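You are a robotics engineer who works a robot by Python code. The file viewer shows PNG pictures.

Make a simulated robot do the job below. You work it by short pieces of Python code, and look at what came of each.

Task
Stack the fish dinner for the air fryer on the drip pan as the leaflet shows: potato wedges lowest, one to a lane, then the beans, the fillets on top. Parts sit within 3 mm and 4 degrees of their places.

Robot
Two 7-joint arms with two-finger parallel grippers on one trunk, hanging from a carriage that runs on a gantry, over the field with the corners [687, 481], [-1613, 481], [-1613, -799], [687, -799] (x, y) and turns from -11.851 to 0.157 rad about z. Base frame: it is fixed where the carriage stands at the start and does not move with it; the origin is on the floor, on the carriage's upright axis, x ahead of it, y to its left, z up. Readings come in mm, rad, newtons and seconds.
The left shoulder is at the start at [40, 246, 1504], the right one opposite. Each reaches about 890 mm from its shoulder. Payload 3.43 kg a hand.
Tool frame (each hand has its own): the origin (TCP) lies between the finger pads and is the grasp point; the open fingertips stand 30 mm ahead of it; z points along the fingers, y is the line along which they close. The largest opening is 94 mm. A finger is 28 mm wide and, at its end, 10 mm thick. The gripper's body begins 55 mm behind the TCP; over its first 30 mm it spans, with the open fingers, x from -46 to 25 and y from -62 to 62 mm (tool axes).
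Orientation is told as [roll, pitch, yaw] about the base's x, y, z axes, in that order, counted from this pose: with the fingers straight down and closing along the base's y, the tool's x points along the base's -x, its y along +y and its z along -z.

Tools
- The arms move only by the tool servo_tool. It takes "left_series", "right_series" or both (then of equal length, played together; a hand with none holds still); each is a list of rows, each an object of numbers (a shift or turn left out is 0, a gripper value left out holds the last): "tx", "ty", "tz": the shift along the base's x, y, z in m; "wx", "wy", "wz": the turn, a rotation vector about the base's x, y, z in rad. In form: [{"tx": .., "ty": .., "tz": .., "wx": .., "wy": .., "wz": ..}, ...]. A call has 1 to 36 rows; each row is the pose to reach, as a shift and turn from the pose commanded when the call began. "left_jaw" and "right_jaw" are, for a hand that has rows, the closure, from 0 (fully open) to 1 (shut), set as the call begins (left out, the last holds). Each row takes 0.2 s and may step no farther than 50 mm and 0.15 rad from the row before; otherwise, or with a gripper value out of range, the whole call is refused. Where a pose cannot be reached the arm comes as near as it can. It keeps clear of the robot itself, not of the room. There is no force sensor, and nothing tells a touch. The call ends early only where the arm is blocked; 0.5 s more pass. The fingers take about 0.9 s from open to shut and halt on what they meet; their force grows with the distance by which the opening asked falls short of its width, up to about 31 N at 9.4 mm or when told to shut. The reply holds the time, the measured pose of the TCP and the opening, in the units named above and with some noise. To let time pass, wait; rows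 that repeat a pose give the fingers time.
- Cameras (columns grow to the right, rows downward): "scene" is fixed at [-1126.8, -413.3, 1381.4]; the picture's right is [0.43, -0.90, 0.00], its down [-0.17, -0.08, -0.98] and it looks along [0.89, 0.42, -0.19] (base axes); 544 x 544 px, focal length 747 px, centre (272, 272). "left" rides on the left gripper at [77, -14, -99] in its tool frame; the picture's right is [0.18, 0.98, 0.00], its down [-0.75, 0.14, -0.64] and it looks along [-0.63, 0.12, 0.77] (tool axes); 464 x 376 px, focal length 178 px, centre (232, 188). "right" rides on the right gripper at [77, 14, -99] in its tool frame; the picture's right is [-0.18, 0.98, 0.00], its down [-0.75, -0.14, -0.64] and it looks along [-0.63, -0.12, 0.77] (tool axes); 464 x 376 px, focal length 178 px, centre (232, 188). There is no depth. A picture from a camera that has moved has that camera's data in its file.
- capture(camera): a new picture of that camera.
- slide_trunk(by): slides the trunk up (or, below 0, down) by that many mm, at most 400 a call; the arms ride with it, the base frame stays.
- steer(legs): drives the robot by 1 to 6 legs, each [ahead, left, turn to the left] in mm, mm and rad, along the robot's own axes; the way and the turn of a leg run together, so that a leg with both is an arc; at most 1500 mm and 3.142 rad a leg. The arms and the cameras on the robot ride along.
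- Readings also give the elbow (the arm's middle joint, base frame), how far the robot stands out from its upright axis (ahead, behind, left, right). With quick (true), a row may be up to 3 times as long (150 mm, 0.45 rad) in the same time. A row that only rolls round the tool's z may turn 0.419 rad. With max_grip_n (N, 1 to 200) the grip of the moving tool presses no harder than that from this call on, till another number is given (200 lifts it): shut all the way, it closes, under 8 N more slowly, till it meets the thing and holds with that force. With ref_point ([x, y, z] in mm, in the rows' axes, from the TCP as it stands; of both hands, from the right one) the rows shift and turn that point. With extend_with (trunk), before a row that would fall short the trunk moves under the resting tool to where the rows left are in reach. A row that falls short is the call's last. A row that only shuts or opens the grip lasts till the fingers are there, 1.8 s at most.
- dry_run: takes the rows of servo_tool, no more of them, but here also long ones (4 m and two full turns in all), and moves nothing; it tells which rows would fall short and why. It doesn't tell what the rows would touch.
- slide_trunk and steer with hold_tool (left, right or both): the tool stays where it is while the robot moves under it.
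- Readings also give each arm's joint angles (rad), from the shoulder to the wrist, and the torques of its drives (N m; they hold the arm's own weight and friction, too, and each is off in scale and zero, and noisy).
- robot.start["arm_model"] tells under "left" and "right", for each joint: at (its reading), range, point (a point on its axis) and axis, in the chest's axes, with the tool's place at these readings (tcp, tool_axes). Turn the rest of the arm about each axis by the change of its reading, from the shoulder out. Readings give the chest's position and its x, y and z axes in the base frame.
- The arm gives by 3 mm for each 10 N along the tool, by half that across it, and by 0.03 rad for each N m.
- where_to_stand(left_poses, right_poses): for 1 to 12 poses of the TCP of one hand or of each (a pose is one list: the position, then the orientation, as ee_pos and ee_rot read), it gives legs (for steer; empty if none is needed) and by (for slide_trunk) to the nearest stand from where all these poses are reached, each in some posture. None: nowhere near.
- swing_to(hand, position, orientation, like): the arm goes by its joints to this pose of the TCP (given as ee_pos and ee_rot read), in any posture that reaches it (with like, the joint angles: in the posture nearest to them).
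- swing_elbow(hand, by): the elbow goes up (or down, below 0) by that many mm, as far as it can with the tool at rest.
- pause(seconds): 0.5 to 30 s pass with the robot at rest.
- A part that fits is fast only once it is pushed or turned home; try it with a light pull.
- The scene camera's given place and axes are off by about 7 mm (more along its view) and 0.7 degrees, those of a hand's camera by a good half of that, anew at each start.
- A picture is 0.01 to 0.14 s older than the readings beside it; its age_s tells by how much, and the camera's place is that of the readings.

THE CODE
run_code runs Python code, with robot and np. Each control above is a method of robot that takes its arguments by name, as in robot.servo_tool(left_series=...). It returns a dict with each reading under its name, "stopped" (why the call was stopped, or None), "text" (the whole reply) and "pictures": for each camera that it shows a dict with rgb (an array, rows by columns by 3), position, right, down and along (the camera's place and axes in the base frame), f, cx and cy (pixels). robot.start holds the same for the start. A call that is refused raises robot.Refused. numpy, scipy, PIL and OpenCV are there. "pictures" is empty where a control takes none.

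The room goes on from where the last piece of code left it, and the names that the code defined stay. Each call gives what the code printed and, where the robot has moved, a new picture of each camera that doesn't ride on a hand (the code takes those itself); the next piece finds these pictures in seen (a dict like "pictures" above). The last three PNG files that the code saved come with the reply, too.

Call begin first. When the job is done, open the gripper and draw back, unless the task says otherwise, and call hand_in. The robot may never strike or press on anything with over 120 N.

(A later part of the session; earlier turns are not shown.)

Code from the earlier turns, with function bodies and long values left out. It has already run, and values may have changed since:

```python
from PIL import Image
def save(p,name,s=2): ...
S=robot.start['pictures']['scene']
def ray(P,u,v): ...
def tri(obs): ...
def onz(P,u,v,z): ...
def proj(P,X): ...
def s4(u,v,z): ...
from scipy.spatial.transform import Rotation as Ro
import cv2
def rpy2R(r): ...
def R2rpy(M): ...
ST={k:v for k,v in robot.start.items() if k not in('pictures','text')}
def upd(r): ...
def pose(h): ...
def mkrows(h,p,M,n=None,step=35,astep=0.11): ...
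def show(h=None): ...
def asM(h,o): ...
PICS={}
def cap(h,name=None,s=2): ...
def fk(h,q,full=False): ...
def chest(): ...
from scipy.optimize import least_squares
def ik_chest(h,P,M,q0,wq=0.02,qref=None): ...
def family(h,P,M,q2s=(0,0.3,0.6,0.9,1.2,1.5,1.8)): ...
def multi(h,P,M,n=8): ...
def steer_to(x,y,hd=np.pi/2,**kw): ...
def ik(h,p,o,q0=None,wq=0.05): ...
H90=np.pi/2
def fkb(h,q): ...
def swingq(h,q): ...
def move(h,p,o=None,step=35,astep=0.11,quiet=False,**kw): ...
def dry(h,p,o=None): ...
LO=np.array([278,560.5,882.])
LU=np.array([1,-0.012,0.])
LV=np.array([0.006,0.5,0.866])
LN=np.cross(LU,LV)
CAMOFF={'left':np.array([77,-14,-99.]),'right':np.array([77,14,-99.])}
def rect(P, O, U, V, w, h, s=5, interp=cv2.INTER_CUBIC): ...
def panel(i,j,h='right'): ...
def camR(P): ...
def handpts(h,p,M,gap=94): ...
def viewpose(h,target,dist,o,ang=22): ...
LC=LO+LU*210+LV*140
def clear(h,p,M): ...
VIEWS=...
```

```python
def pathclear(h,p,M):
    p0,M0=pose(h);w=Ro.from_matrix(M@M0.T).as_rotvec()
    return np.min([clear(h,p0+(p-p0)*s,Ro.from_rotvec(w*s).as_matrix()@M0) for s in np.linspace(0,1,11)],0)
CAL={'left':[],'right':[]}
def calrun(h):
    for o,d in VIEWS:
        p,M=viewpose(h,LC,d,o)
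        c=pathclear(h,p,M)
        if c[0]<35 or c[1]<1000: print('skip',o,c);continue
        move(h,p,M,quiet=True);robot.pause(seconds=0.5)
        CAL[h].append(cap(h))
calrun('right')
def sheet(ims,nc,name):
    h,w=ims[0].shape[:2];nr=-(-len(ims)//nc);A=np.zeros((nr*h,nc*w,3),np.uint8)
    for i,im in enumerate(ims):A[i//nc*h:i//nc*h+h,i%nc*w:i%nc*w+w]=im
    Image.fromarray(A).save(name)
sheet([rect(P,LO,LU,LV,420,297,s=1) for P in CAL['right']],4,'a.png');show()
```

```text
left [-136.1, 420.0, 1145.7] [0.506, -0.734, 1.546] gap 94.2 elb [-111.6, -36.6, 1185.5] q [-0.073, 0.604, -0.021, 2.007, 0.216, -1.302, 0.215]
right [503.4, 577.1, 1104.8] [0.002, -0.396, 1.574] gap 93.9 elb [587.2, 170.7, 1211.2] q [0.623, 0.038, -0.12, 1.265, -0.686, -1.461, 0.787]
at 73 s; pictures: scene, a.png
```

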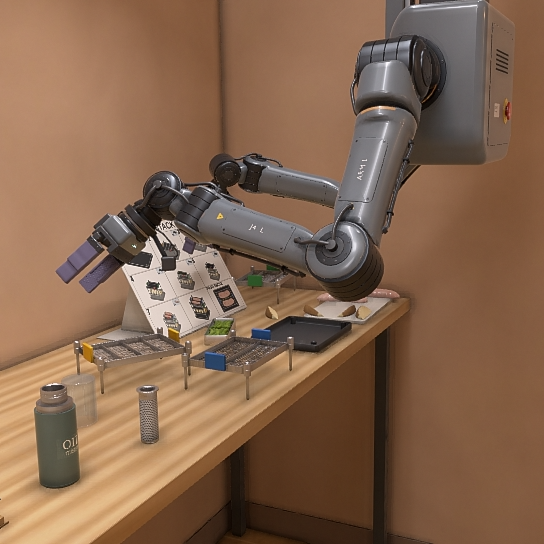

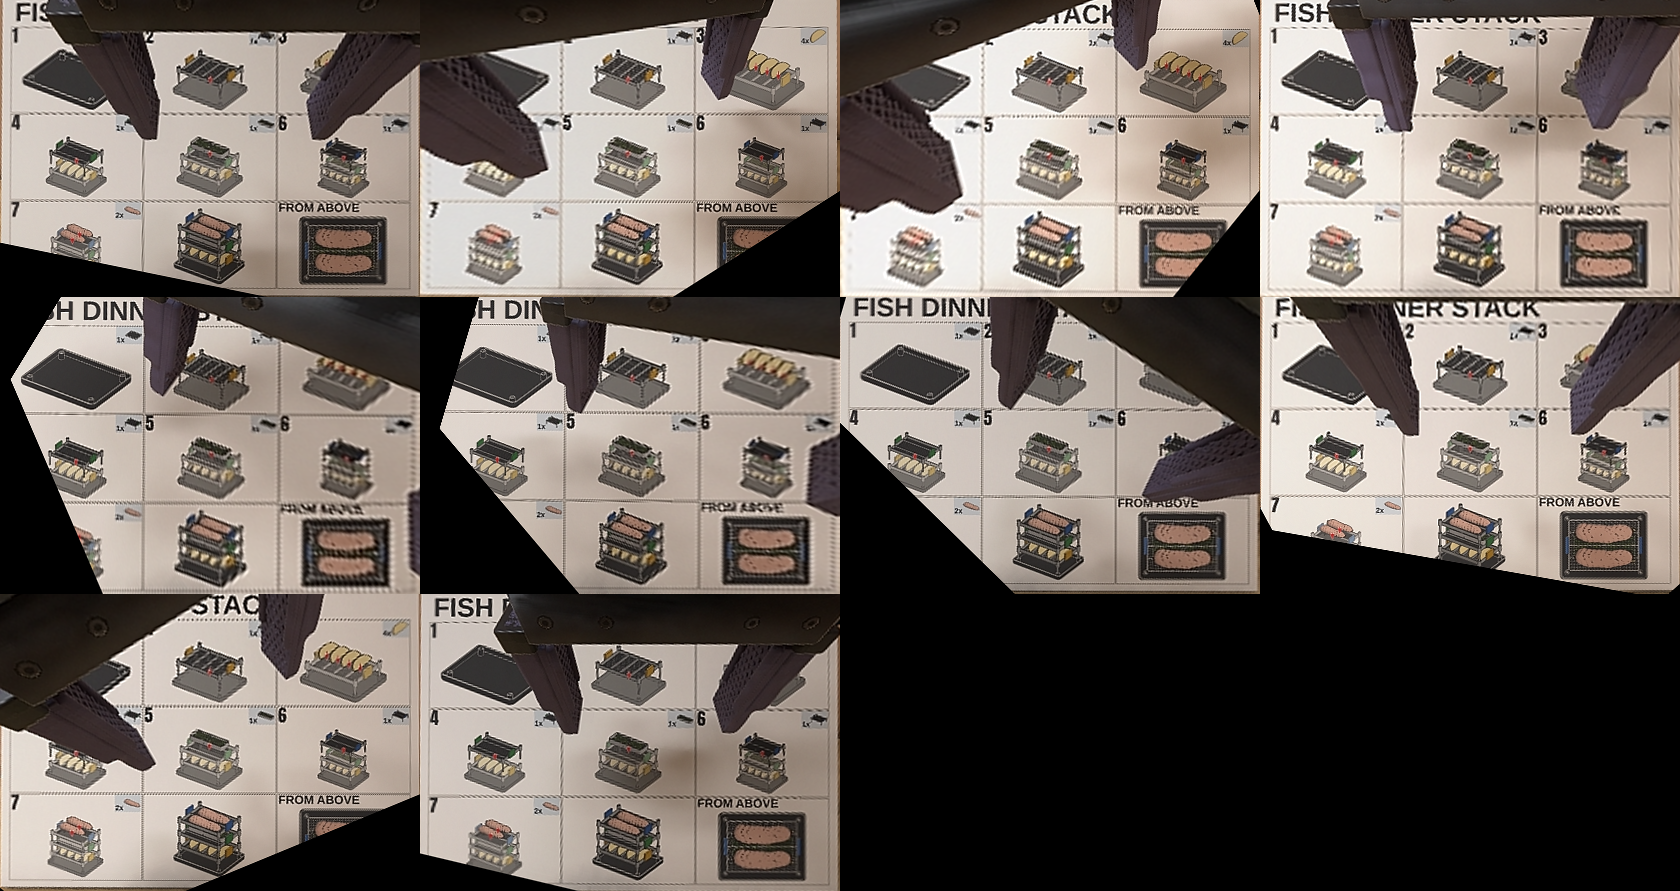

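```python
move('right',[620,420,1130],[0,-0.4,H90])
move('left',[130,450,1130],[0,-0.5,H90])
steer_to(520,-90);show()
calrun('left')
sheet([rect(P,LO,LU,LV,420,297,s=1) for P in CAL['left']],4,'a.png');show()
```

```text
right [619.7, 418.0, 1129.6] [-0.004, -0.407, 1.571] gap 93.9 elb [552.0, 29.5, 1137.6] q [0.148, -0.089, 0.211, 2.011, -0.197, -1.742, -0.033]
left [132.7, 451.4, 1130.5] [0.001, -0.496, 1.574] gap 94.2 elb [65.1, 42.4, 1140.4] q [0.185, 0.072, -0.195, 1.939, 0.091, -1.621, 0.12]
robot [521.6, -90.8, 1.569] [521.3, -89.7, 1466.7]
left [325.1, 452.0, 1129.2] [0.002, -0.497, 1.576] gap 94.2 elb [258.2, 39.2, 1140.7] q [0.183, 0.073, -0.197, 1.941, 0.093, -1.62, 0.122]
right [811.2, 419.6, 1129.9] [-0.004, -0.404, 1.573] gap 93.9 elb [742.8, 29.6, 1137.2] q [0.15, -0.087, 0.206, 2.007, -0.197, -1.744, -0.028]
left [476.5, 576.1, 1105.3] [0.001, -0.403, 1.577] gap 94.2 elb [326.7, 177.4, 1217.8] q [0.653, -0.112, -0.424, 1.19, 0.016, -1.463, 0.429]
right [812.4, 419.8, 1129.7] [-0.006, -0.404, 1.573] gap 93.9 elb [746.6, 31.3, 1138.9] q [0.15, -0.086, 0.206, 2.007, -0.197, -1.744, -0.028]
at 101 s; pictures: scene, a.png
```

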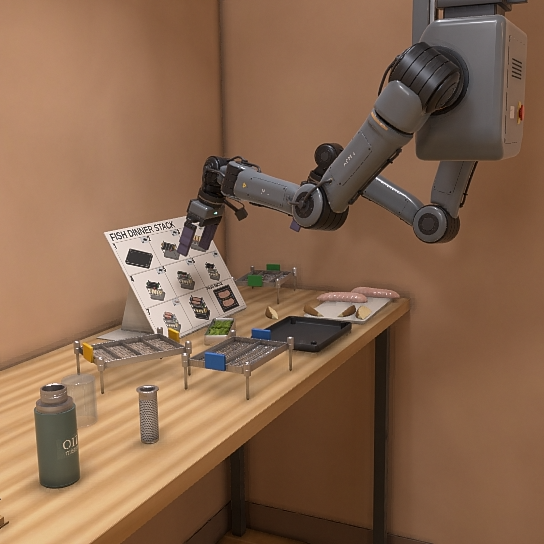

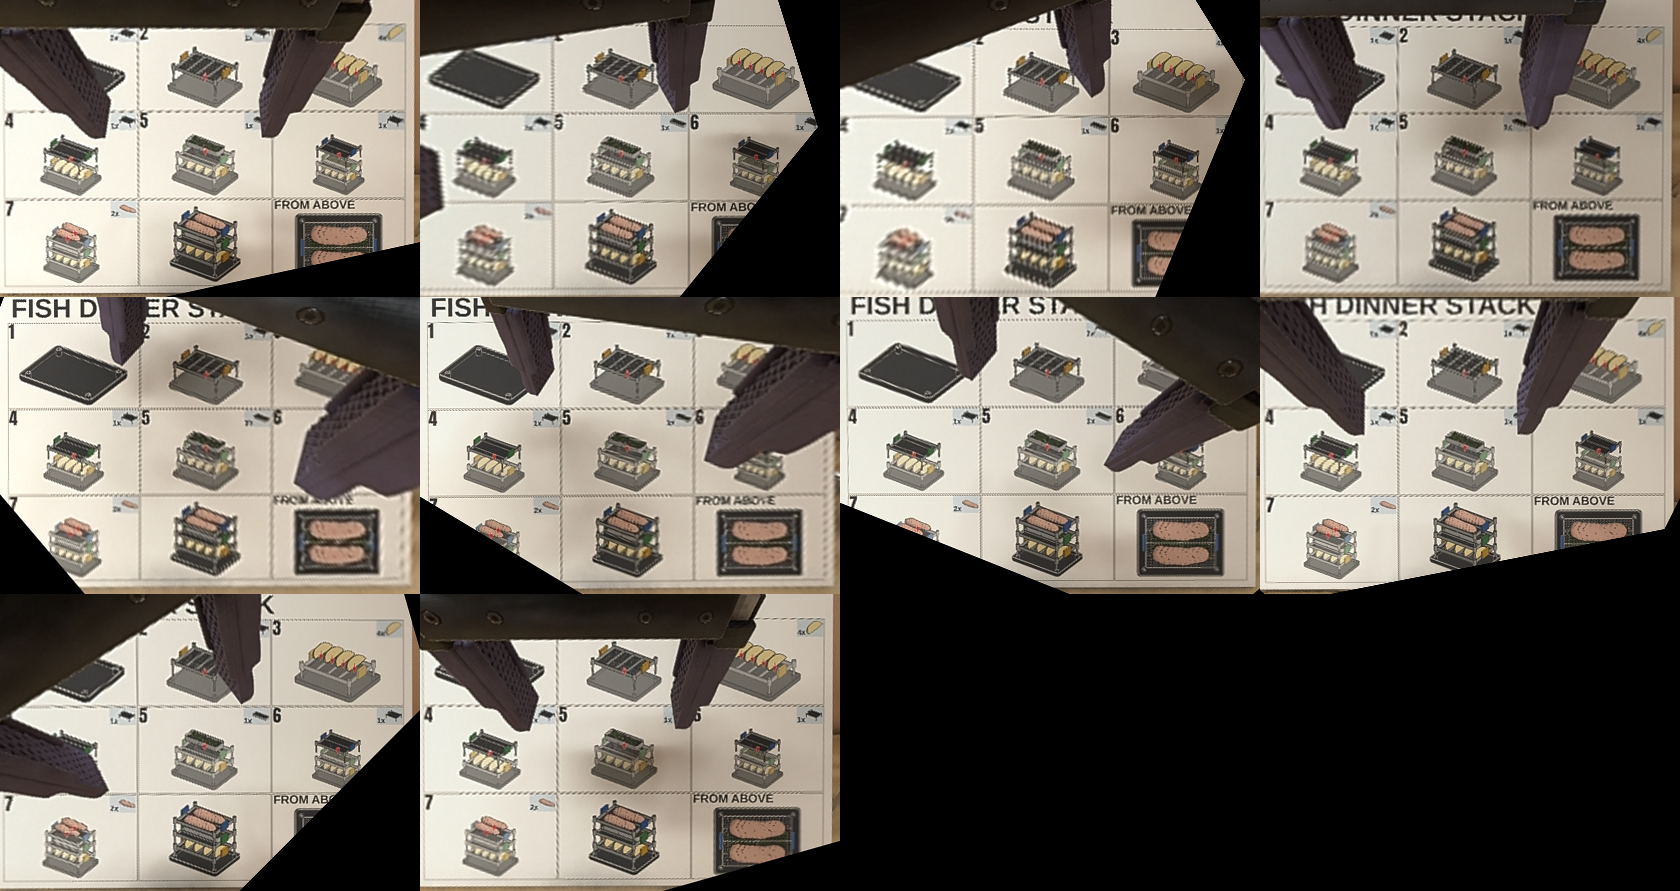

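```python
polyL=np.array([(0,752),(60,752),(195,535),(160,475),(190,400),(225,385),(283,308),(310,300),(328,270),(360,270),(360,340),(332,418),(585,448),(562,362),(585,312),(605,314),(625,345),(648,358),(700,450),(735,470),(755,560),(880,752),(928,752)])/2
MASK={}
for h in('left','right'):
    pl=polyL.copy()
    if h=='right': pl[:,0]=464-pl[:,0]
    m=np.full((376,464),255,np.uint8);cv2.fillPoly(m,[pl.round().astype(np.int32)],0)
    m=cv2.erode(m,np.ones((9,9),np.uint8));m[:2]=0;m[:,:2]=0;m[:,-2:]=0;MASK[h]=m
views=[('right',P) for P in CAL['right']]+[('left',P) for P in CAL['left']]+[('right',PICS[n]) for n in PICS if n.startswith('pan') or n in('lf0','r4')]
GM={}
for h in('left','right'):
    Ps=[P for hh,P in views if hh==h]
    t=np.mean([P['tcp'][1].T@(P['position']-P['tcp'][0]) for P in Ps],0)
    Rm=Ro.from_matrix([P['tcp'][1].T@camR(P) for P in Ps]).mean().as_matrix()
    GM[h]=(t,Rm);print(h,t.round(2),Rm.T.round(4))
def fused(h,P):
    t,Rm=GM[h];p1,M1=P['tcp']
    M2=Ro.from_matrix(camR(P)@Rm.T).as_matrix();M=Ro.from_matrix([M1,M2]).mean().as_matrix()
    p2=P['position']-M@t
    return (p1+p2)/2,M
def withcam(P,pos,Rc):
    Q=dict(P);Q['position']=np.array(pos);Q['right'],Q['down'],Q['along']=Rc.T;return Q
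def matchall(cams,search=8):
    s=2;RI=[];RM=[]
    for (h,P),C in zip(views,cams):
        g=rect(C,LO,LU,LV,420,297,s=s).astype(np.float32).mean(2)
        g=np.log(g+20);RI.append(cv2.GaussianBlur(g,(0,0),1.6)-cv2.GaussianBlur(g,(0,0),14))
        Q=dict(C);Q['rgb']=MASK[h];RM.append(rect(Q,LO,LU,LV,420,297,s=s,interp=cv2.INTER_NEAREST)>0)
    feats=[]
    for i in range(3):
        for j in range(3):
            x0,y0=8+135*j,8+87*i
            for dx,dy in((50,25),(85,25),(50,52),(85,52),(128,80),(6,80)): feats.append((x0+dx,y0+dy))
    obs=[];X0=[];hw=28;sr=search*s
    for fx,fy in feats:
        cx,cy=int(fx*s),int((297-fy)*s)
        if cx-hw-sr<0 or cx+hw+sr>840 or cy-hw-sr<0: continue
        ok=[k for k in range(len(views)) if RM[k][cy-hw-6:cy+hw+6,cx-hw-6:cx+hw+6].all()]
        if len(ok)<4: continue
        X=LO+LU*fx+LV*fy
        sc=[np.linalg.norm(np.cross(np.r_[proj(cams[k],X+LU)-proj(cams[k],X),0],np.r_[proj(cams[k],X+LV)-proj(cams[k],X),0])) for k in ok]
        ref=ok[int(np.argmax(sc))];T=RI[ref][cy-hw:cy+hw,cx-hw:cx+hw];oo=[]
        for k,a in zip(ok,sc):
            if a<0.2: continue
            res=cv2.matchTemplate(RI[k][cy-hw-sr:cy+hw+sr,cx-hw-sr:cx+hw+sr],T,cv2.TM_CCOEFF_NORMED)
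            y,x=np.unravel_index(res.argmax(),res.shape)
            if res.max()<0.85 or x in(0,res.shape[1]-1) or y in(0,res.shape[0]-1): continue
            ddx=(res[y,x-1]-res[y,x+1])/(2*(res[y,x-1]-2*res[y,x]+res[y,x+1]));ddy=(res[y-1,x]-res[y+1,x])/(2*(res[y-1,x]-2*res[y,x]+res[y+1,x]))
            oo.append((k,len(X0),*proj(cams[k],X+LU*(x+ddx-sr)/s-LV*(y+ddy-sr)/s)))
        if len(oo)>=4: obs+=oo;X0.append(X)
    return np.array(obs),np.array(X0)
cams=[P for h,P in views]
obs,X0=matchall(cams);print(len(obs),len(X0),np.bincount(obs[:,0].astype(int)))
FU=[fused(h,P) for h,P in views]
def bundle(obs,X0):
    nv=len(views);ki=obs[:,0].astype(int);ji=obs[:,1].astype(int);hi=np.array([h=='right' for h,P in views]).astype(int)
    Fp=np.array([f[0] for f in FU]);FM=np.array([f[1] for f in FU])
    Gt=np.array([GM['left'][0],GM['right'][0]]);GR=np.array([GM['left'][1],GM['right'][1]])
    def unpack(x):
        m=x[:12].reshape(2,6);v=x[12:12+6*nv].reshape(nv,6);X=X0+x[12+6*nv:].reshape(-1,3)
        mt=Gt+m[:,:3];mR=Ro.from_rotvec(m[:,3:]/300).as_matrix()@GR
        M=Ro.from_rotvec(v[:,3:]/300).as_matrix()@FM;p=Fp+v[:,:3]
        return m,v,X,mt,mR,p+np.einsum('nij,nj->ni',M,mt[hi]),M@mR[hi]
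    def f(x):
        m,v,X,mt,mR,cp,cR=unpack(x)
        d=np.einsum('nji,nj->ni',cR[ki],X[ji]-cp[ki]);uv=d[:,:2]/d[:,2:]*178.2+[232,188]
        Xc=X-X.mean(0);n=np.linalg.svd(Xc,full_matrices=False)[2][2];n*=np.sign(n@LN)
        return np.r_[((uv-obs[:,2:])/0.2).ravel(),(v/0.55).ravel(),(m/[3,3,3,2,2,2]).ravel(),Xc@n/0.2]
    s=least_squares(f,np.zeros(12+6*nv+X0.size),loss='soft_l1',f_scale=2,max_nfev=25)
    cov=np.linalg.pinv(s.jac.T@s.jac)
    print('rms px',np.std(s.fun[:2*len(obs)])*0.2,'sd mount',np.sqrt(np.diag(cov))[:12].round(2))
    return unpack(s.x)
m,v,X,mt,mR,cp_,cR_=bundle(obs,X0);print(m.round(2),mt.round(2),v.std(0).round(2))
```

```text
left [ 76.65 -13.72 -98.86] [[ 0.1839  0.983  -0.    ]
 [-0.7537  0.141  -0.6419]
 [-0.6309  0.118   0.7668]]
right [ 76.41  14.78 -99.51] [[-1.841e-01  9.829e-01 -4.000e-04]
 [-7.533e-01 -1.413e-01 -6.423e-01]
 [-6.314e-01 -1.179e-01  7.664e-01]]
654 43 [27 27 25 33 20 20 23 27 27 27 27  6 10 33 25 25 26 26 22 28 31 14 15 16
 17 15 10  5 12  9 26]
rms px 0.5819767066872555 sd mount [0.4  0.4  0.5  0.32 0.35 0.36 0.37 0.37 0.47 0.28 0.31 0.32]
[[ 2.8  -2.21 -4.67  1.22  1.34  1.34]
 [ 2.64  1.25 -4.49  0.62 -1.48 -0.64]] [[  79.45  -15.94 -103.53]
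 [  79.06   16.03 -104.  ]] [0.3  0.36 0.49 0.21 0.28 0.22]
at 101 s; pictures: none, as the robot has not moved
```

```python
def bundle2(obs,X0,free=(1,1,1,1,1)):
    nv=len(views);ki=obs[:,0].astype(int);ji=obs[:,1].astype(int);hi=np.array([h=='right' for h,P in views]).astype(int)
    Fp=np.array([f[0] for f in FU]);FM=np.array([f[1] for f in FU])
    Gt=np.array([GM['left'][0],GM['right'][0]]);GR=np.array([GM['left'][1],GM['right'][1]])
    def unpack(x):
        I=x[:10].reshape(2,5)*np.array(free);x=x[10:]
        m=x[:12].reshape(2,6);v=x[12:12+6*nv].reshape(nv,6);X=X0+x[12+6*nv:].reshape(-1,3)
        mt=Gt+m[:,:3];mR=Ro.from_rotvec(m[:,3:]/300).as_matrix()@GR
        M=Ro.from_rotvec(v[:,3:]/300).as_matrix()@FM;p=Fp+v[:,:3]
        return I,m,v,X,mt,mR,p+np.einsum('nij,nj->ni',M,mt[hi]),M@mR[hi]
    def f(x):
        I,m,v,X,mt,mR,cp,cR=unpack(x);J=I[hi[ki]]
        d=np.einsum('nji,nj->ni',cR[ki],X[ji]-cp[ki]);n_=d[:,:2]/d[:,2:];r2=(n_**2).sum(1)
        uv=n_*((178.2+J[:,0])*(1+J[:,3]/100*r2+J[:,4]/100*r2**2))[:,None]+[232,188]+J[:,1:3]
        Xc=X-X.mean(0);n=np.linalg.svd(Xc,full_matrices=False)[2][2];n*=np.sign(n@LN)
        return np.r_[((uv-obs[:,2:])/0.2).ravel(),(v/0.5).ravel(),(m/[3,3,3,2,2,2]).ravel(),Xc@n/0.2,x[:10]/10]
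    s=least_squares(f,np.zeros(22+6*nv+X0.size),loss='soft_l1',f_scale=1.5,max_nfev=25)
    cov=np.linalg.pinv(s.jac.T@s.jac);res=s.fun[:2*len(obs)].reshape(-1,2)*0.2
    print('rms px',np.std(res),'med',np.median(np.abs(res)),'cost',s.cost,'sd',np.sqrt(np.diag(cov))[:22].round(2))
    return unpack(s.x)+(res,)
out=bundle2(obs,X0);print(out[0].round(2),out[1].round(2),out[4].round(2))
res=out[-1];big=np.abs(res).max(1)>1;print(big.sum(),np.c_[obs[big],res[big]].round(1)[:20])
```

```text
rms px 0.5894327712436596 med 0.03085915402429862 cost 653.9108055634692 sd [0.38 0.21 0.3  0.22 0.13 0.27 0.17 0.25 0.14 0.07 0.44 0.44 0.66 0.33
 0.46 0.37 0.38 0.38 0.51 0.27 0.4  0.33]
[[-0.04  0.12  0.22  0.12 -0.1 ]
 [-0.27  0.1  -0.09 -0.08  0.05]] [[ 2.8  -2.09 -4.97  1.18  1.23  1.29]
 [ 2.51  1.31 -4.29  0.61 -1.42 -0.68]] [[  79.45  -15.81 -103.83]
 [  78.92   16.09 -103.8 ]]
16 [[ 1.100e+01  5.000e+00  2.648e+02  6.600e+01  1.900e+00  7.100e+00]
 [ 0.000e+00  3.100e+01  3.622e+02  1.603e+02 -1.000e+00 -1.000e-01]
 [ 3.000e+00  3.100e+01  3.609e+02  1.499e+02 -7.000e+00 -9.000e-01]
 [ 5.000e+00  3.100e+01  4.143e+02  9.600e+01 -1.370e+01  3.000e+00]
 [ 6.000e+00  3.100e+01  3.768e+02  8.440e+01  1.800e+00 -7.000e-01]
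 [ 7.000e+00  3.100e+01  3.605e+02  1.582e+02 -3.300e+00 -6.000e-01]
 [ 9.000e+00  3.100e+01  3.742e+02  1.617e+02  1.600e+00  4.000e-01]
 [ 1.400e+01  3.100e+01  3.380e+02  1.171e+02  2.700e+00 -4.000e-01]
 [ 1.500e+01  3.100e+01  3.501e+02  1.546e+02  1.200e+00  1.000e-01]
 [ 1.600e+01  3.100e+01  3.401e+02  1.340e+02  2.900e+00 -2.000e-01]
 [ 2.400e+01  3.100e+01  2.653e+02  1.632e+02 -7.100e+00 -1.300e+00]
 [ 2.900e+01  3.100e+01  2.443e+02  6.050e+01  3.100e+00  7.000e-01]
 [ 5.000e+00  3.400e+01  3.829e+02  1.449e+02 -3.000e+00  1.000e-01]
 [ 6.000e+00  3.400e+01  3.666e+02  1.210e+02  2.000e+00 -1.200e+00]
 [ 2.400e+01  3.400e+01  2.348e+02  1.888e+02  4.100e+00  1.000e-01]
 [ 2.800e+01  3.400e+01  3.816e+02  7.890e+01  3.800e+00  1.500e+00]]
at 101 s; pictures: none, as the robot has not moved
```

```python
keep=np.abs(res).max(1)<0.5;keep&=~np.isin(obs[:,1],[31,34])
m,v,X,mt,mR,cp_,cR_=bundle(obs[keep],X0);print(m.round(2),mt.round(2))
MT={'left':(mt[0],mR[0]),'right':(mt[1],mR[1])}
def corr(h,P):
    p,M=fused(h,P);Q=withcam(P,p+M@MT[h][0],M@MT[h][1]);Q['hand']=(p,M);Q['h']=h;return Q
CP={}
def look(h,name=None,s=2,wait=False):
    if wait: upd(robot.pause(seconds=0.5))
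    Q=corr(h,cap(h))
    if name: CP[name]=Q;save(Q,name+'.png',s)
    return Q
EX,EY,EZ=np.eye(3)
def ortho(Q,x0,x1,y0,y1,z,s=3,grid=20,name=None):
    im=rect(Q,[x0,y0,z],EX,EY,x1-x0,y1-y0,s=s).copy()
    if grid:
        for x in np.arange(np.ceil(x0/grid)*grid,x1,grid):
            u=int((x-x0)*s);cv2.line(im,(u,0),(u,8),(255,0,0),1);cv2.putText(im,str(int(x)),(u-12,20),0,0.38,(255,0,0),1)
        for y in np.arange(np.ceil(y0/grid)*grid,y1,grid):
            v=int((y1-y)*s);cv2.line(im,(0,v),(8,v),(255,0,0),1);cv2.putText(im,str(int(y)),(10,v+4),0,0.38,(255,0,0),1)
    if name: Image.fromarray(im).save(name+'.png')
    return im
move('left',[420,450,1110],[0,-0.35,H90])
upd(robot.slide_trunk(by=65));
steer_to(420,-170);show()
move('right',[720,330,1110],[0,0,H90])
move('left',[470,300,1050],[0,0,H90])
Q=look('left','pan1',3)
```

```text
rms px 0.05081504015661612 sd mount [0.4  0.4  0.49 0.32 0.34 0.37 0.37 0.36 0.46 0.28 0.3  0.32]
[[ 2.74 -2.21 -4.58  1.33  1.48  1.45]
 [ 2.83  1.19 -4.47  0.64 -1.59 -0.57]] [[  79.39  -15.93 -103.44]
 [  79.24   15.97 -103.98]]
left [420.0, 448.8, 1110.9] [0.0, -0.352, 1.571] gap 94.2 elb [279.6, 76.1, 1152.3] q [0.3, 0.023, -0.394, 1.778, 0.003, -1.724, 0.393]
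robot [416.8, -172.9, 1.572] [419.8, -171.6, 1531.1]
left [317.4, 367.1, 1175.2] [-0.001, -0.348, 1.572] gap 94.2 elb [180.2, -3.0, 1213.0] q [0.298, 0.014, -0.38, 1.777, -0.038, -1.726, 0.421]
right [707.5, 339.1, 1194.9] [-0.006, -0.405, 1.574] gap 93.9 elb [640.1, -50.7, 1201.2] q [0.15, -0.087, 0.208, 2.007, -0.202, -1.744, -0.026]
OFF 77.0 0.357 []
right [709.3, 338.8, 1185.7] [-0.002, -0.357, 1.572] gap 93.9 elb [645.2, -43.5, 1202.1] q [0.162, -0.082, 0.209, 1.974, -0.201, -1.77, -0.026]
OFF 35.0 0.061 []
left [444.7, 311.0, 1071.6] [0.004, -0.061, 1.576] gap 94.2 elb [245.6, 0.7, 1224.5] q [0.323, -0.164, -0.572, 1.395, 0.03, -1.703, 0.567]
at 107 s; pictures: scene, pan1.png
```

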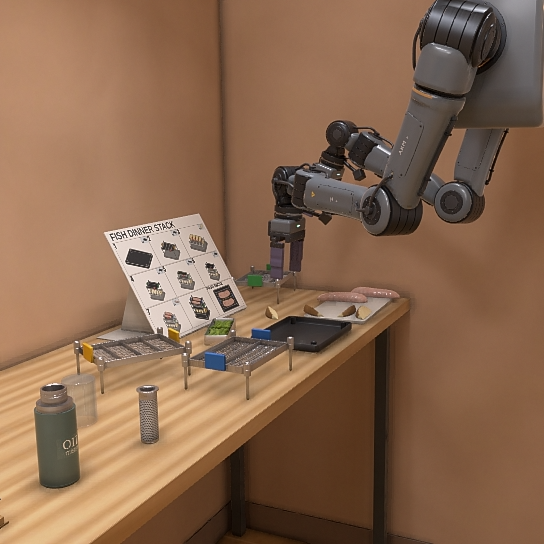

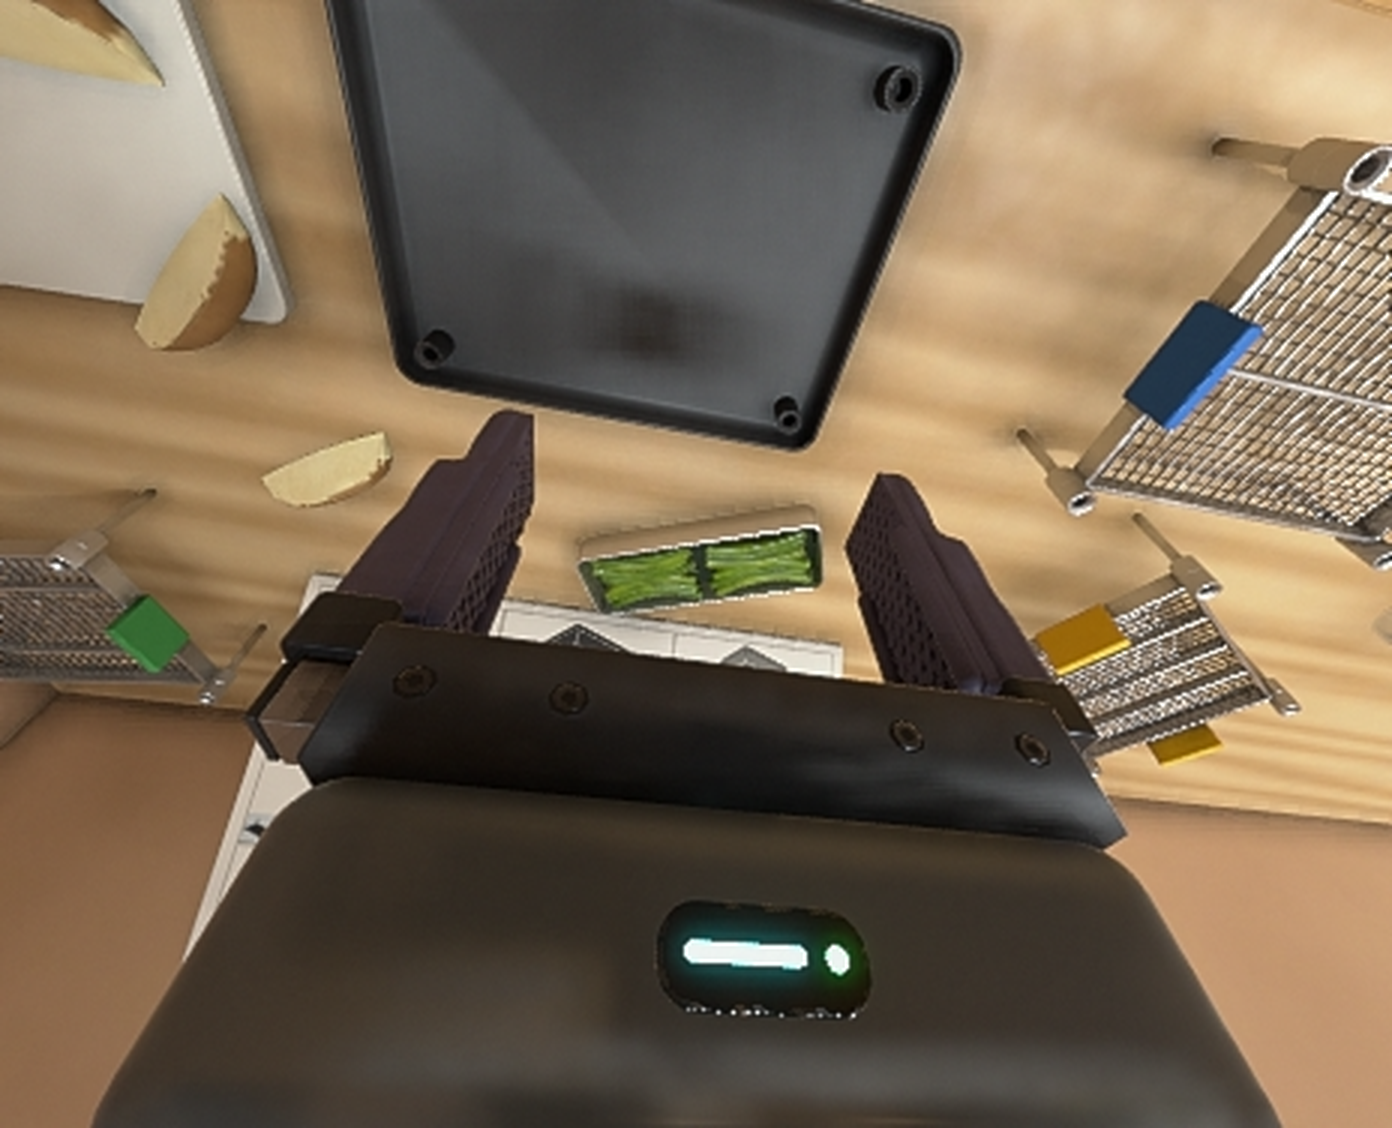

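```python
dry('right',[720,330,1110],[0,0,H90])
dry('left',[470,300,1050],[0,0,H90])
dry('left',[400,300,1050],[0,0,H90])
dry('left',[400,350,950],[0,0,H90])
dry('right',[720,380,1110],[0,-0.3,H90]);
```

```text
right hand would fall short: row 1, 2, 3, 4 (row 1: the arm would meet the robot's body; short by 19.0 mm and 0.087 rad; another posture of the arm reaches the last pose; with extend_with the robot looks for a place from which the rows are in reach)
left hand would fall short: row 1, 2 (row 1: the arm would meet the robot's body; short by 17.0 mm and 0.035 rad; another posture of the arm reaches the last pose; with extend_with the robot looks for a place from which the rows are in reach)
every row is in reach
every row is in reach
every row is in reach
at 107 s; pictures: scene
```

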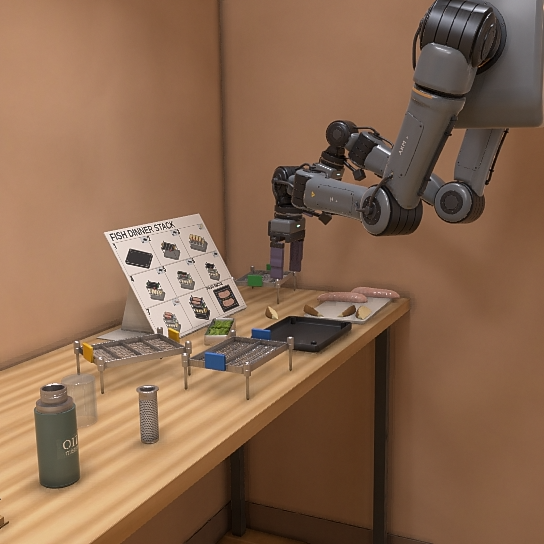

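```python
move('left',[280,380,1130],[0,-0.3,H90])
move('right',[680,400,1130],[0,-0.3,H90])
steer_to(300,-250)
move('right',[500,290,1070],[0,0,H90])
Q=look('right','pan2',3,wait=True)
ortho(Q,350,630,180,400,892,s=4,name='a');
```

```text
left [279.3, 379.1, 1129.9] [-0.004, -0.298, 1.567] gap 94.2 elb [182.0, -12.2, 1211.8] q [0.271, -0.002, -0.258, 1.67, -0.063, -1.646, 0.318]
OFF 4.1 0.005 []
right [676.8, 397.6, 1129.2] [-0.003, -0.304, 1.573] gap 93.9 elb [664.4, -7.1, 1217.6] q [0.279, -0.007, 0.073, 1.648, -0.166, -1.623, 0.093]
robot [303.0, -251.4, 1.572] [301.1, -250.5, 1531.2]
right [499.2, 289.7, 1071.1] [-0.005, 0.0, 1.573] gap 93.9 elb [531.1, -67.3, 1223.7] q [0.339, -0.04, -0.058, 1.421, -0.119, -1.763, 0.183]
at 114 s; pictures: scene, pan2.png, a.png
```

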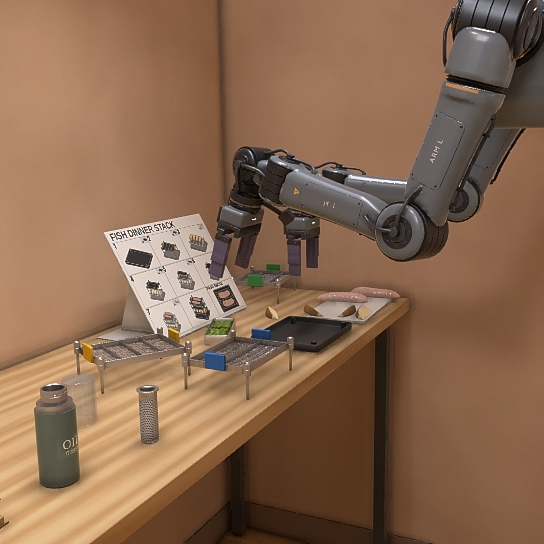

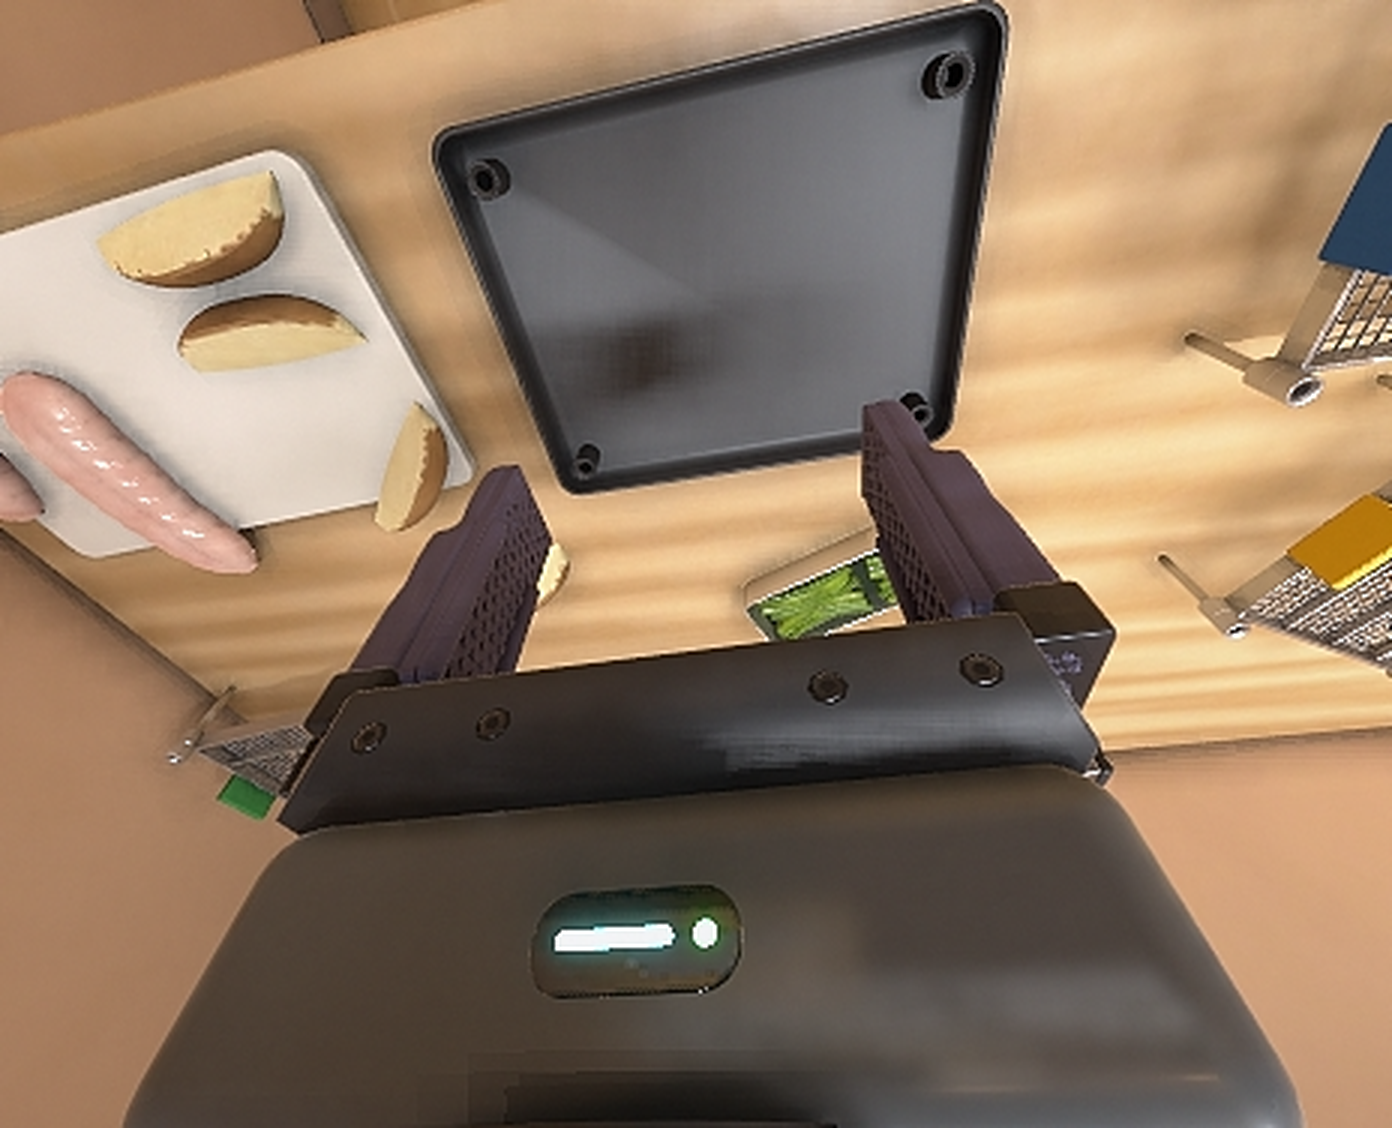

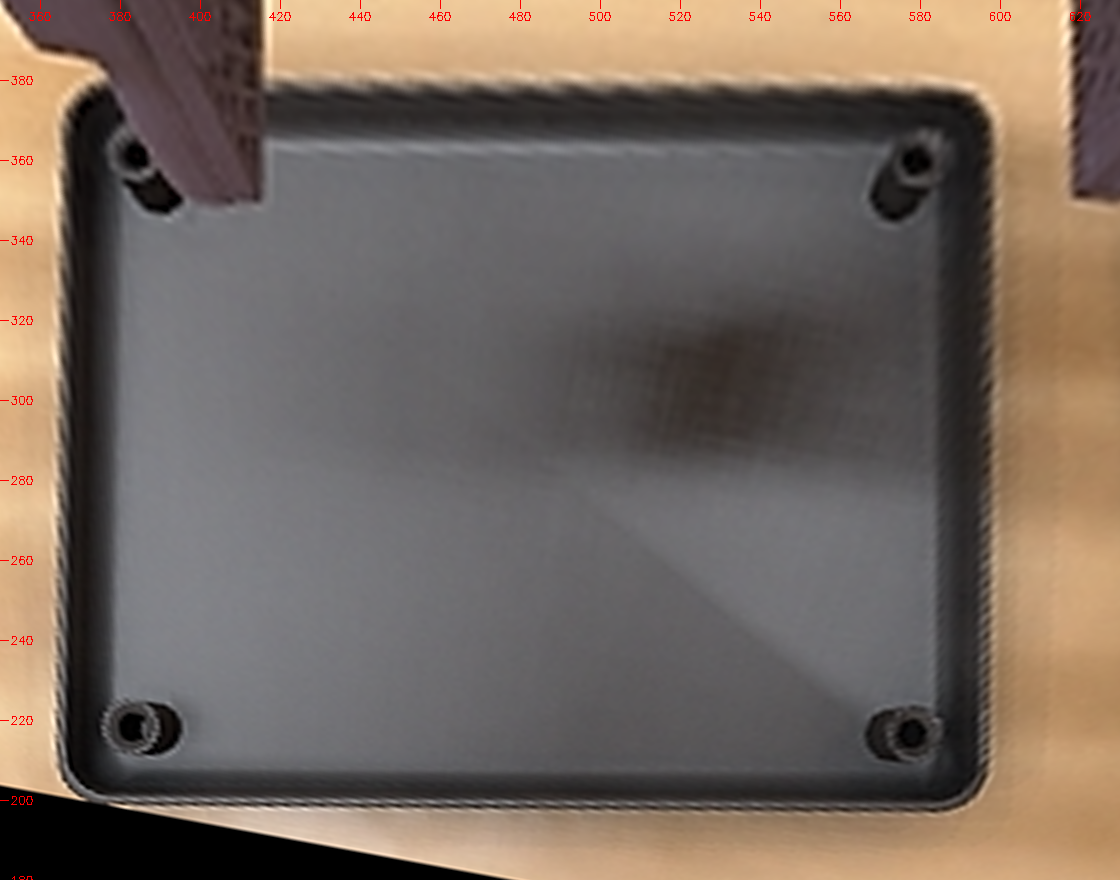

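```python
from scipy.ndimage import map_coordinates
from scipy.optimize import minimize
def gray(Q):
    if 'g' not in Q: Q['g']=Q['rgb'].astype(np.float32).mean(2)
    return Q['g']
def samp(Q,X,g=None):
    uv=proj(Q,X.reshape(-1,3))-0.5
    return map_coordinates(gray(Q) if g is None else g,[uv[:,1],uv[:,0]],order=1,mode='nearest').reshape(X.shape[:-1])
def visible(Q,X,marg=6):
    uv=proj(Q,X)
    if (np.array(X)-Q['position'])@Q['along']<10 or not(marg<uv[0]<464-marg and marg<uv[1]<376-marg): return False
    return MASK[Q['h']][int(uv[1]),int(uv[0])]>0
TH=np.linspace(0,2*np.pi,36,endpoint=False);CIR=np.c_[np.cos(TH),np.sin(TH),0*TH]
def ringfit(Q,X,rin=(1.5,2.8),rout=(4.6,5.6),sr=4,sign=1):
    g=np.log(gray(Q)+10)
    def sc(C):
        C=C[:,None,:]
        a=np.mean([samp(Q,C+CIR*r,g) for r in rout],0);b=np.mean([samp(Q,C+CIR*r,g) for r in rin],0)
        d=sign*(a-b);return d.mean(1)-0.5*d.std(1)
    c=np.array(X,float)
    for rng_,st in((sr,0.5),(0.6,0.1)):
        d=np.arange(-rng_,rng_+1e-6,st);C=c+np.array([[i,j,0] for i in d for j in d]);s=sc(C);c=C[s.argmax()]
    return c,s.max()
def patch(Q,X,r=14,s=8,circ=(3.8,6.8)):
    X=np.array(X,float);im=rect(Q,X-[r,r,0],EX,EY,2*r,2*r,s=s).copy()
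    im=(255*(im/255.)**0.6).astype(np.uint8)
    for c in circ:
        for t in TH[::2]: cv2.circle(im,(int(r*s+c*s*np.cos(t)),int(r*s+c*s*np.sin(t))),1,(255,0,0),-1)
    return im
PV=[CP['pan1'],CP['pan2']]
for p in ([500,285,990],[560,280,965],[430,280,965],[430,370,965],[560,370,965]):
    move('right',p,[0,0,H90],quiet=True);PV.append(look('right',wait=True))
PS0=np.array([[383,218,892],[578,216.5,892],[579,360,892],[384,361.5,892.]])
def fitsocks(Vs,X0,name='a.png',**kw):
    out=[];ims=[]
    for X in X0:
        ob=[];row=[]
        for Q in Vs:
            if not visible(Q,X): row.append(np.zeros((224,224,3),np.uint8));continue
            c,s=ringfit(Q,X,**kw);row.append(patch(Q,c));ob.append((Q,*proj(Q,c)))
            print('   ',c.round(1),round(s,2),end='')
        ims+=row
        if len(ob)>1: t=tri(ob);print('\n',t);out.append(t[0])
        else: out.append(X)
    sheet(ims,len(Vs),name);return np.array(out)
PS=fitsocks(PV,PS0)
```

```text
[382.8 217.8 892. ] 1.16    [382.6 218.3 892. ] 1.62    [382.4 219.7 892. ] 1.77    [378.4 213.4 892. ] -0.0    [383.4 216.  892. ] -0.01
 (array([384.4, 216.8, 897.5]), [1.2, 1.4, 2.7, 3.9, 1.3])
    [577.9 216.4 892. ] 1.1    [579.3 218.  892. ] 0.95    [582.2 213.1 892. ] 0.02    [577.9 211.9 892. ] 0.01
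 (array([581.7, 215.1, 887. ]), [2.5, 3.2, 2.3, 3.0])
    [579.9 359.9 892. ] 0.95    [579.  359.7 892. ] 1.12    [580.8 363.2 892. ] 1.23    [583.3 360.4 892. ] 0.02    [575.2 362.1 892. ] 0.01    [581.5 362.5 892. ] 0.03
 (array([582.8, 365. , 885.4]), [1.7, 2.0, 2.6, 2.0, 1.3, 0.2])
    [384.5 360.8 892. ] 1.37    [379.4 361.7 892. ] 0.01    [388.6 362.7 892. ] 0.01    [379.4 365.1 892. ] -0.01    [388.6 366.1 892. ] 0.0
 (array([383.6, 363.9, 891. ]), [2.3, 4.8, 4.8, 4.5, 4.6])
at 122 s; pictures: scene, a.png
```

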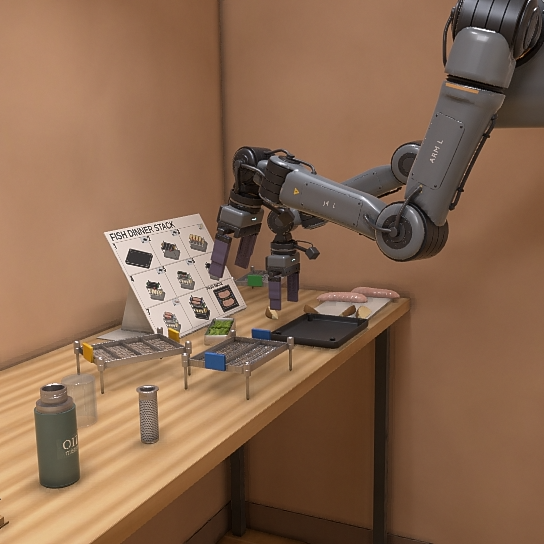

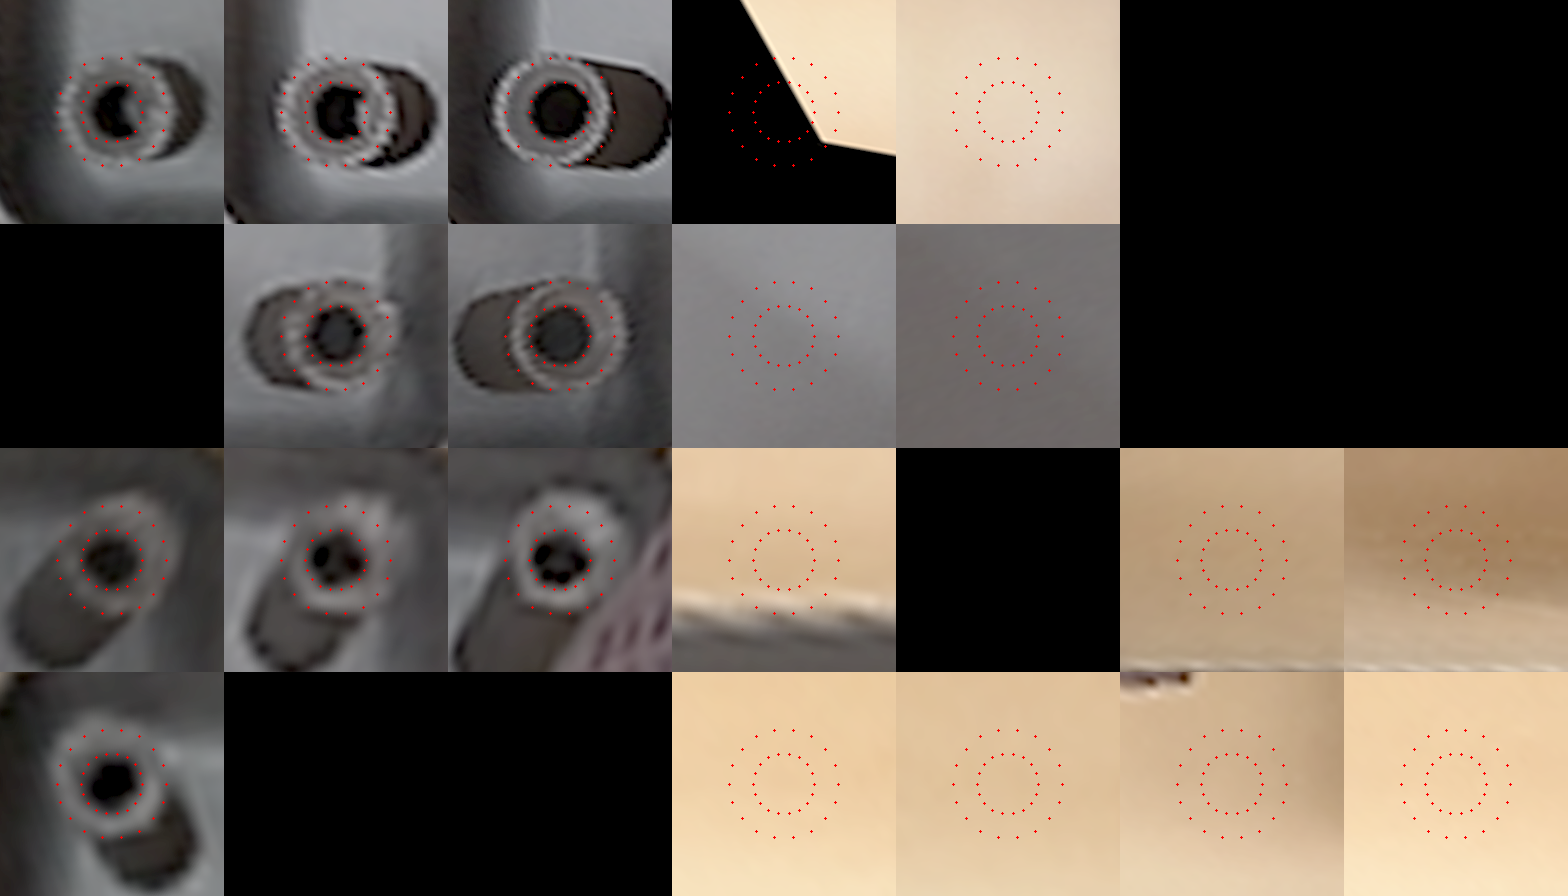

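```python
for Q in PV[2:]: print(Q['hand'][0].round(1),R2rpy(Q['hand'][1]).round(3),Q['age_s'])
show();print(ST['chest position'],ST['time'])
sheet([cv2.resize(Q['rgb'],None,fx=1.5,fy=1.5,interpolation=cv2.INTER_CUBIC) for Q in PV[2:6]],2,'a.png')
save(PV[6],'b.png')
Sn=seen['scene']
sheet([np.array(Image.fromarray(x['rgb']).crop((180,240,420,400)).resize((960,640),Image.LANCZOS)) for x in (S,Sn)],1,'c.png')
```

```text
[500.8 285.5 989.4] [0.003 0.002 1.571] 0.041
[560.4 279.3 965.4] [0.003 0.003 1.572] 0.026
[428.9 278.5 965.7] [-0.005 -0.002  1.571] 0.035
[433.3 369.7 964.2] [ 6.00e-03 -1.00e-03  1.57e+00] 0.044
[557.9 370.1 966.3] [ 6.00e-03 -1.00e-03  1.57e+00] 0.013
left [162.2, 299.8, 1129.6] [-0.003, -0.298, 1.568] gap 94.2 elb [62.0, -91.4, 1212.1] q [0.272, -0.002, -0.26, 1.669, -0.061, -1.646, 0.319]
right [557.6, 370.0, 966.6] [0.007, -0.001, 1.57] gap 93.9 elb [563.4, 35.4, 1296.7] q [0.726, 0.042, -0.019, 0.527, -0.155, -1.248, 0.134]
[299.8, -251.2, 1531.6] 122.3
at 122 s; pictures: a.png, b.png, c.png
```

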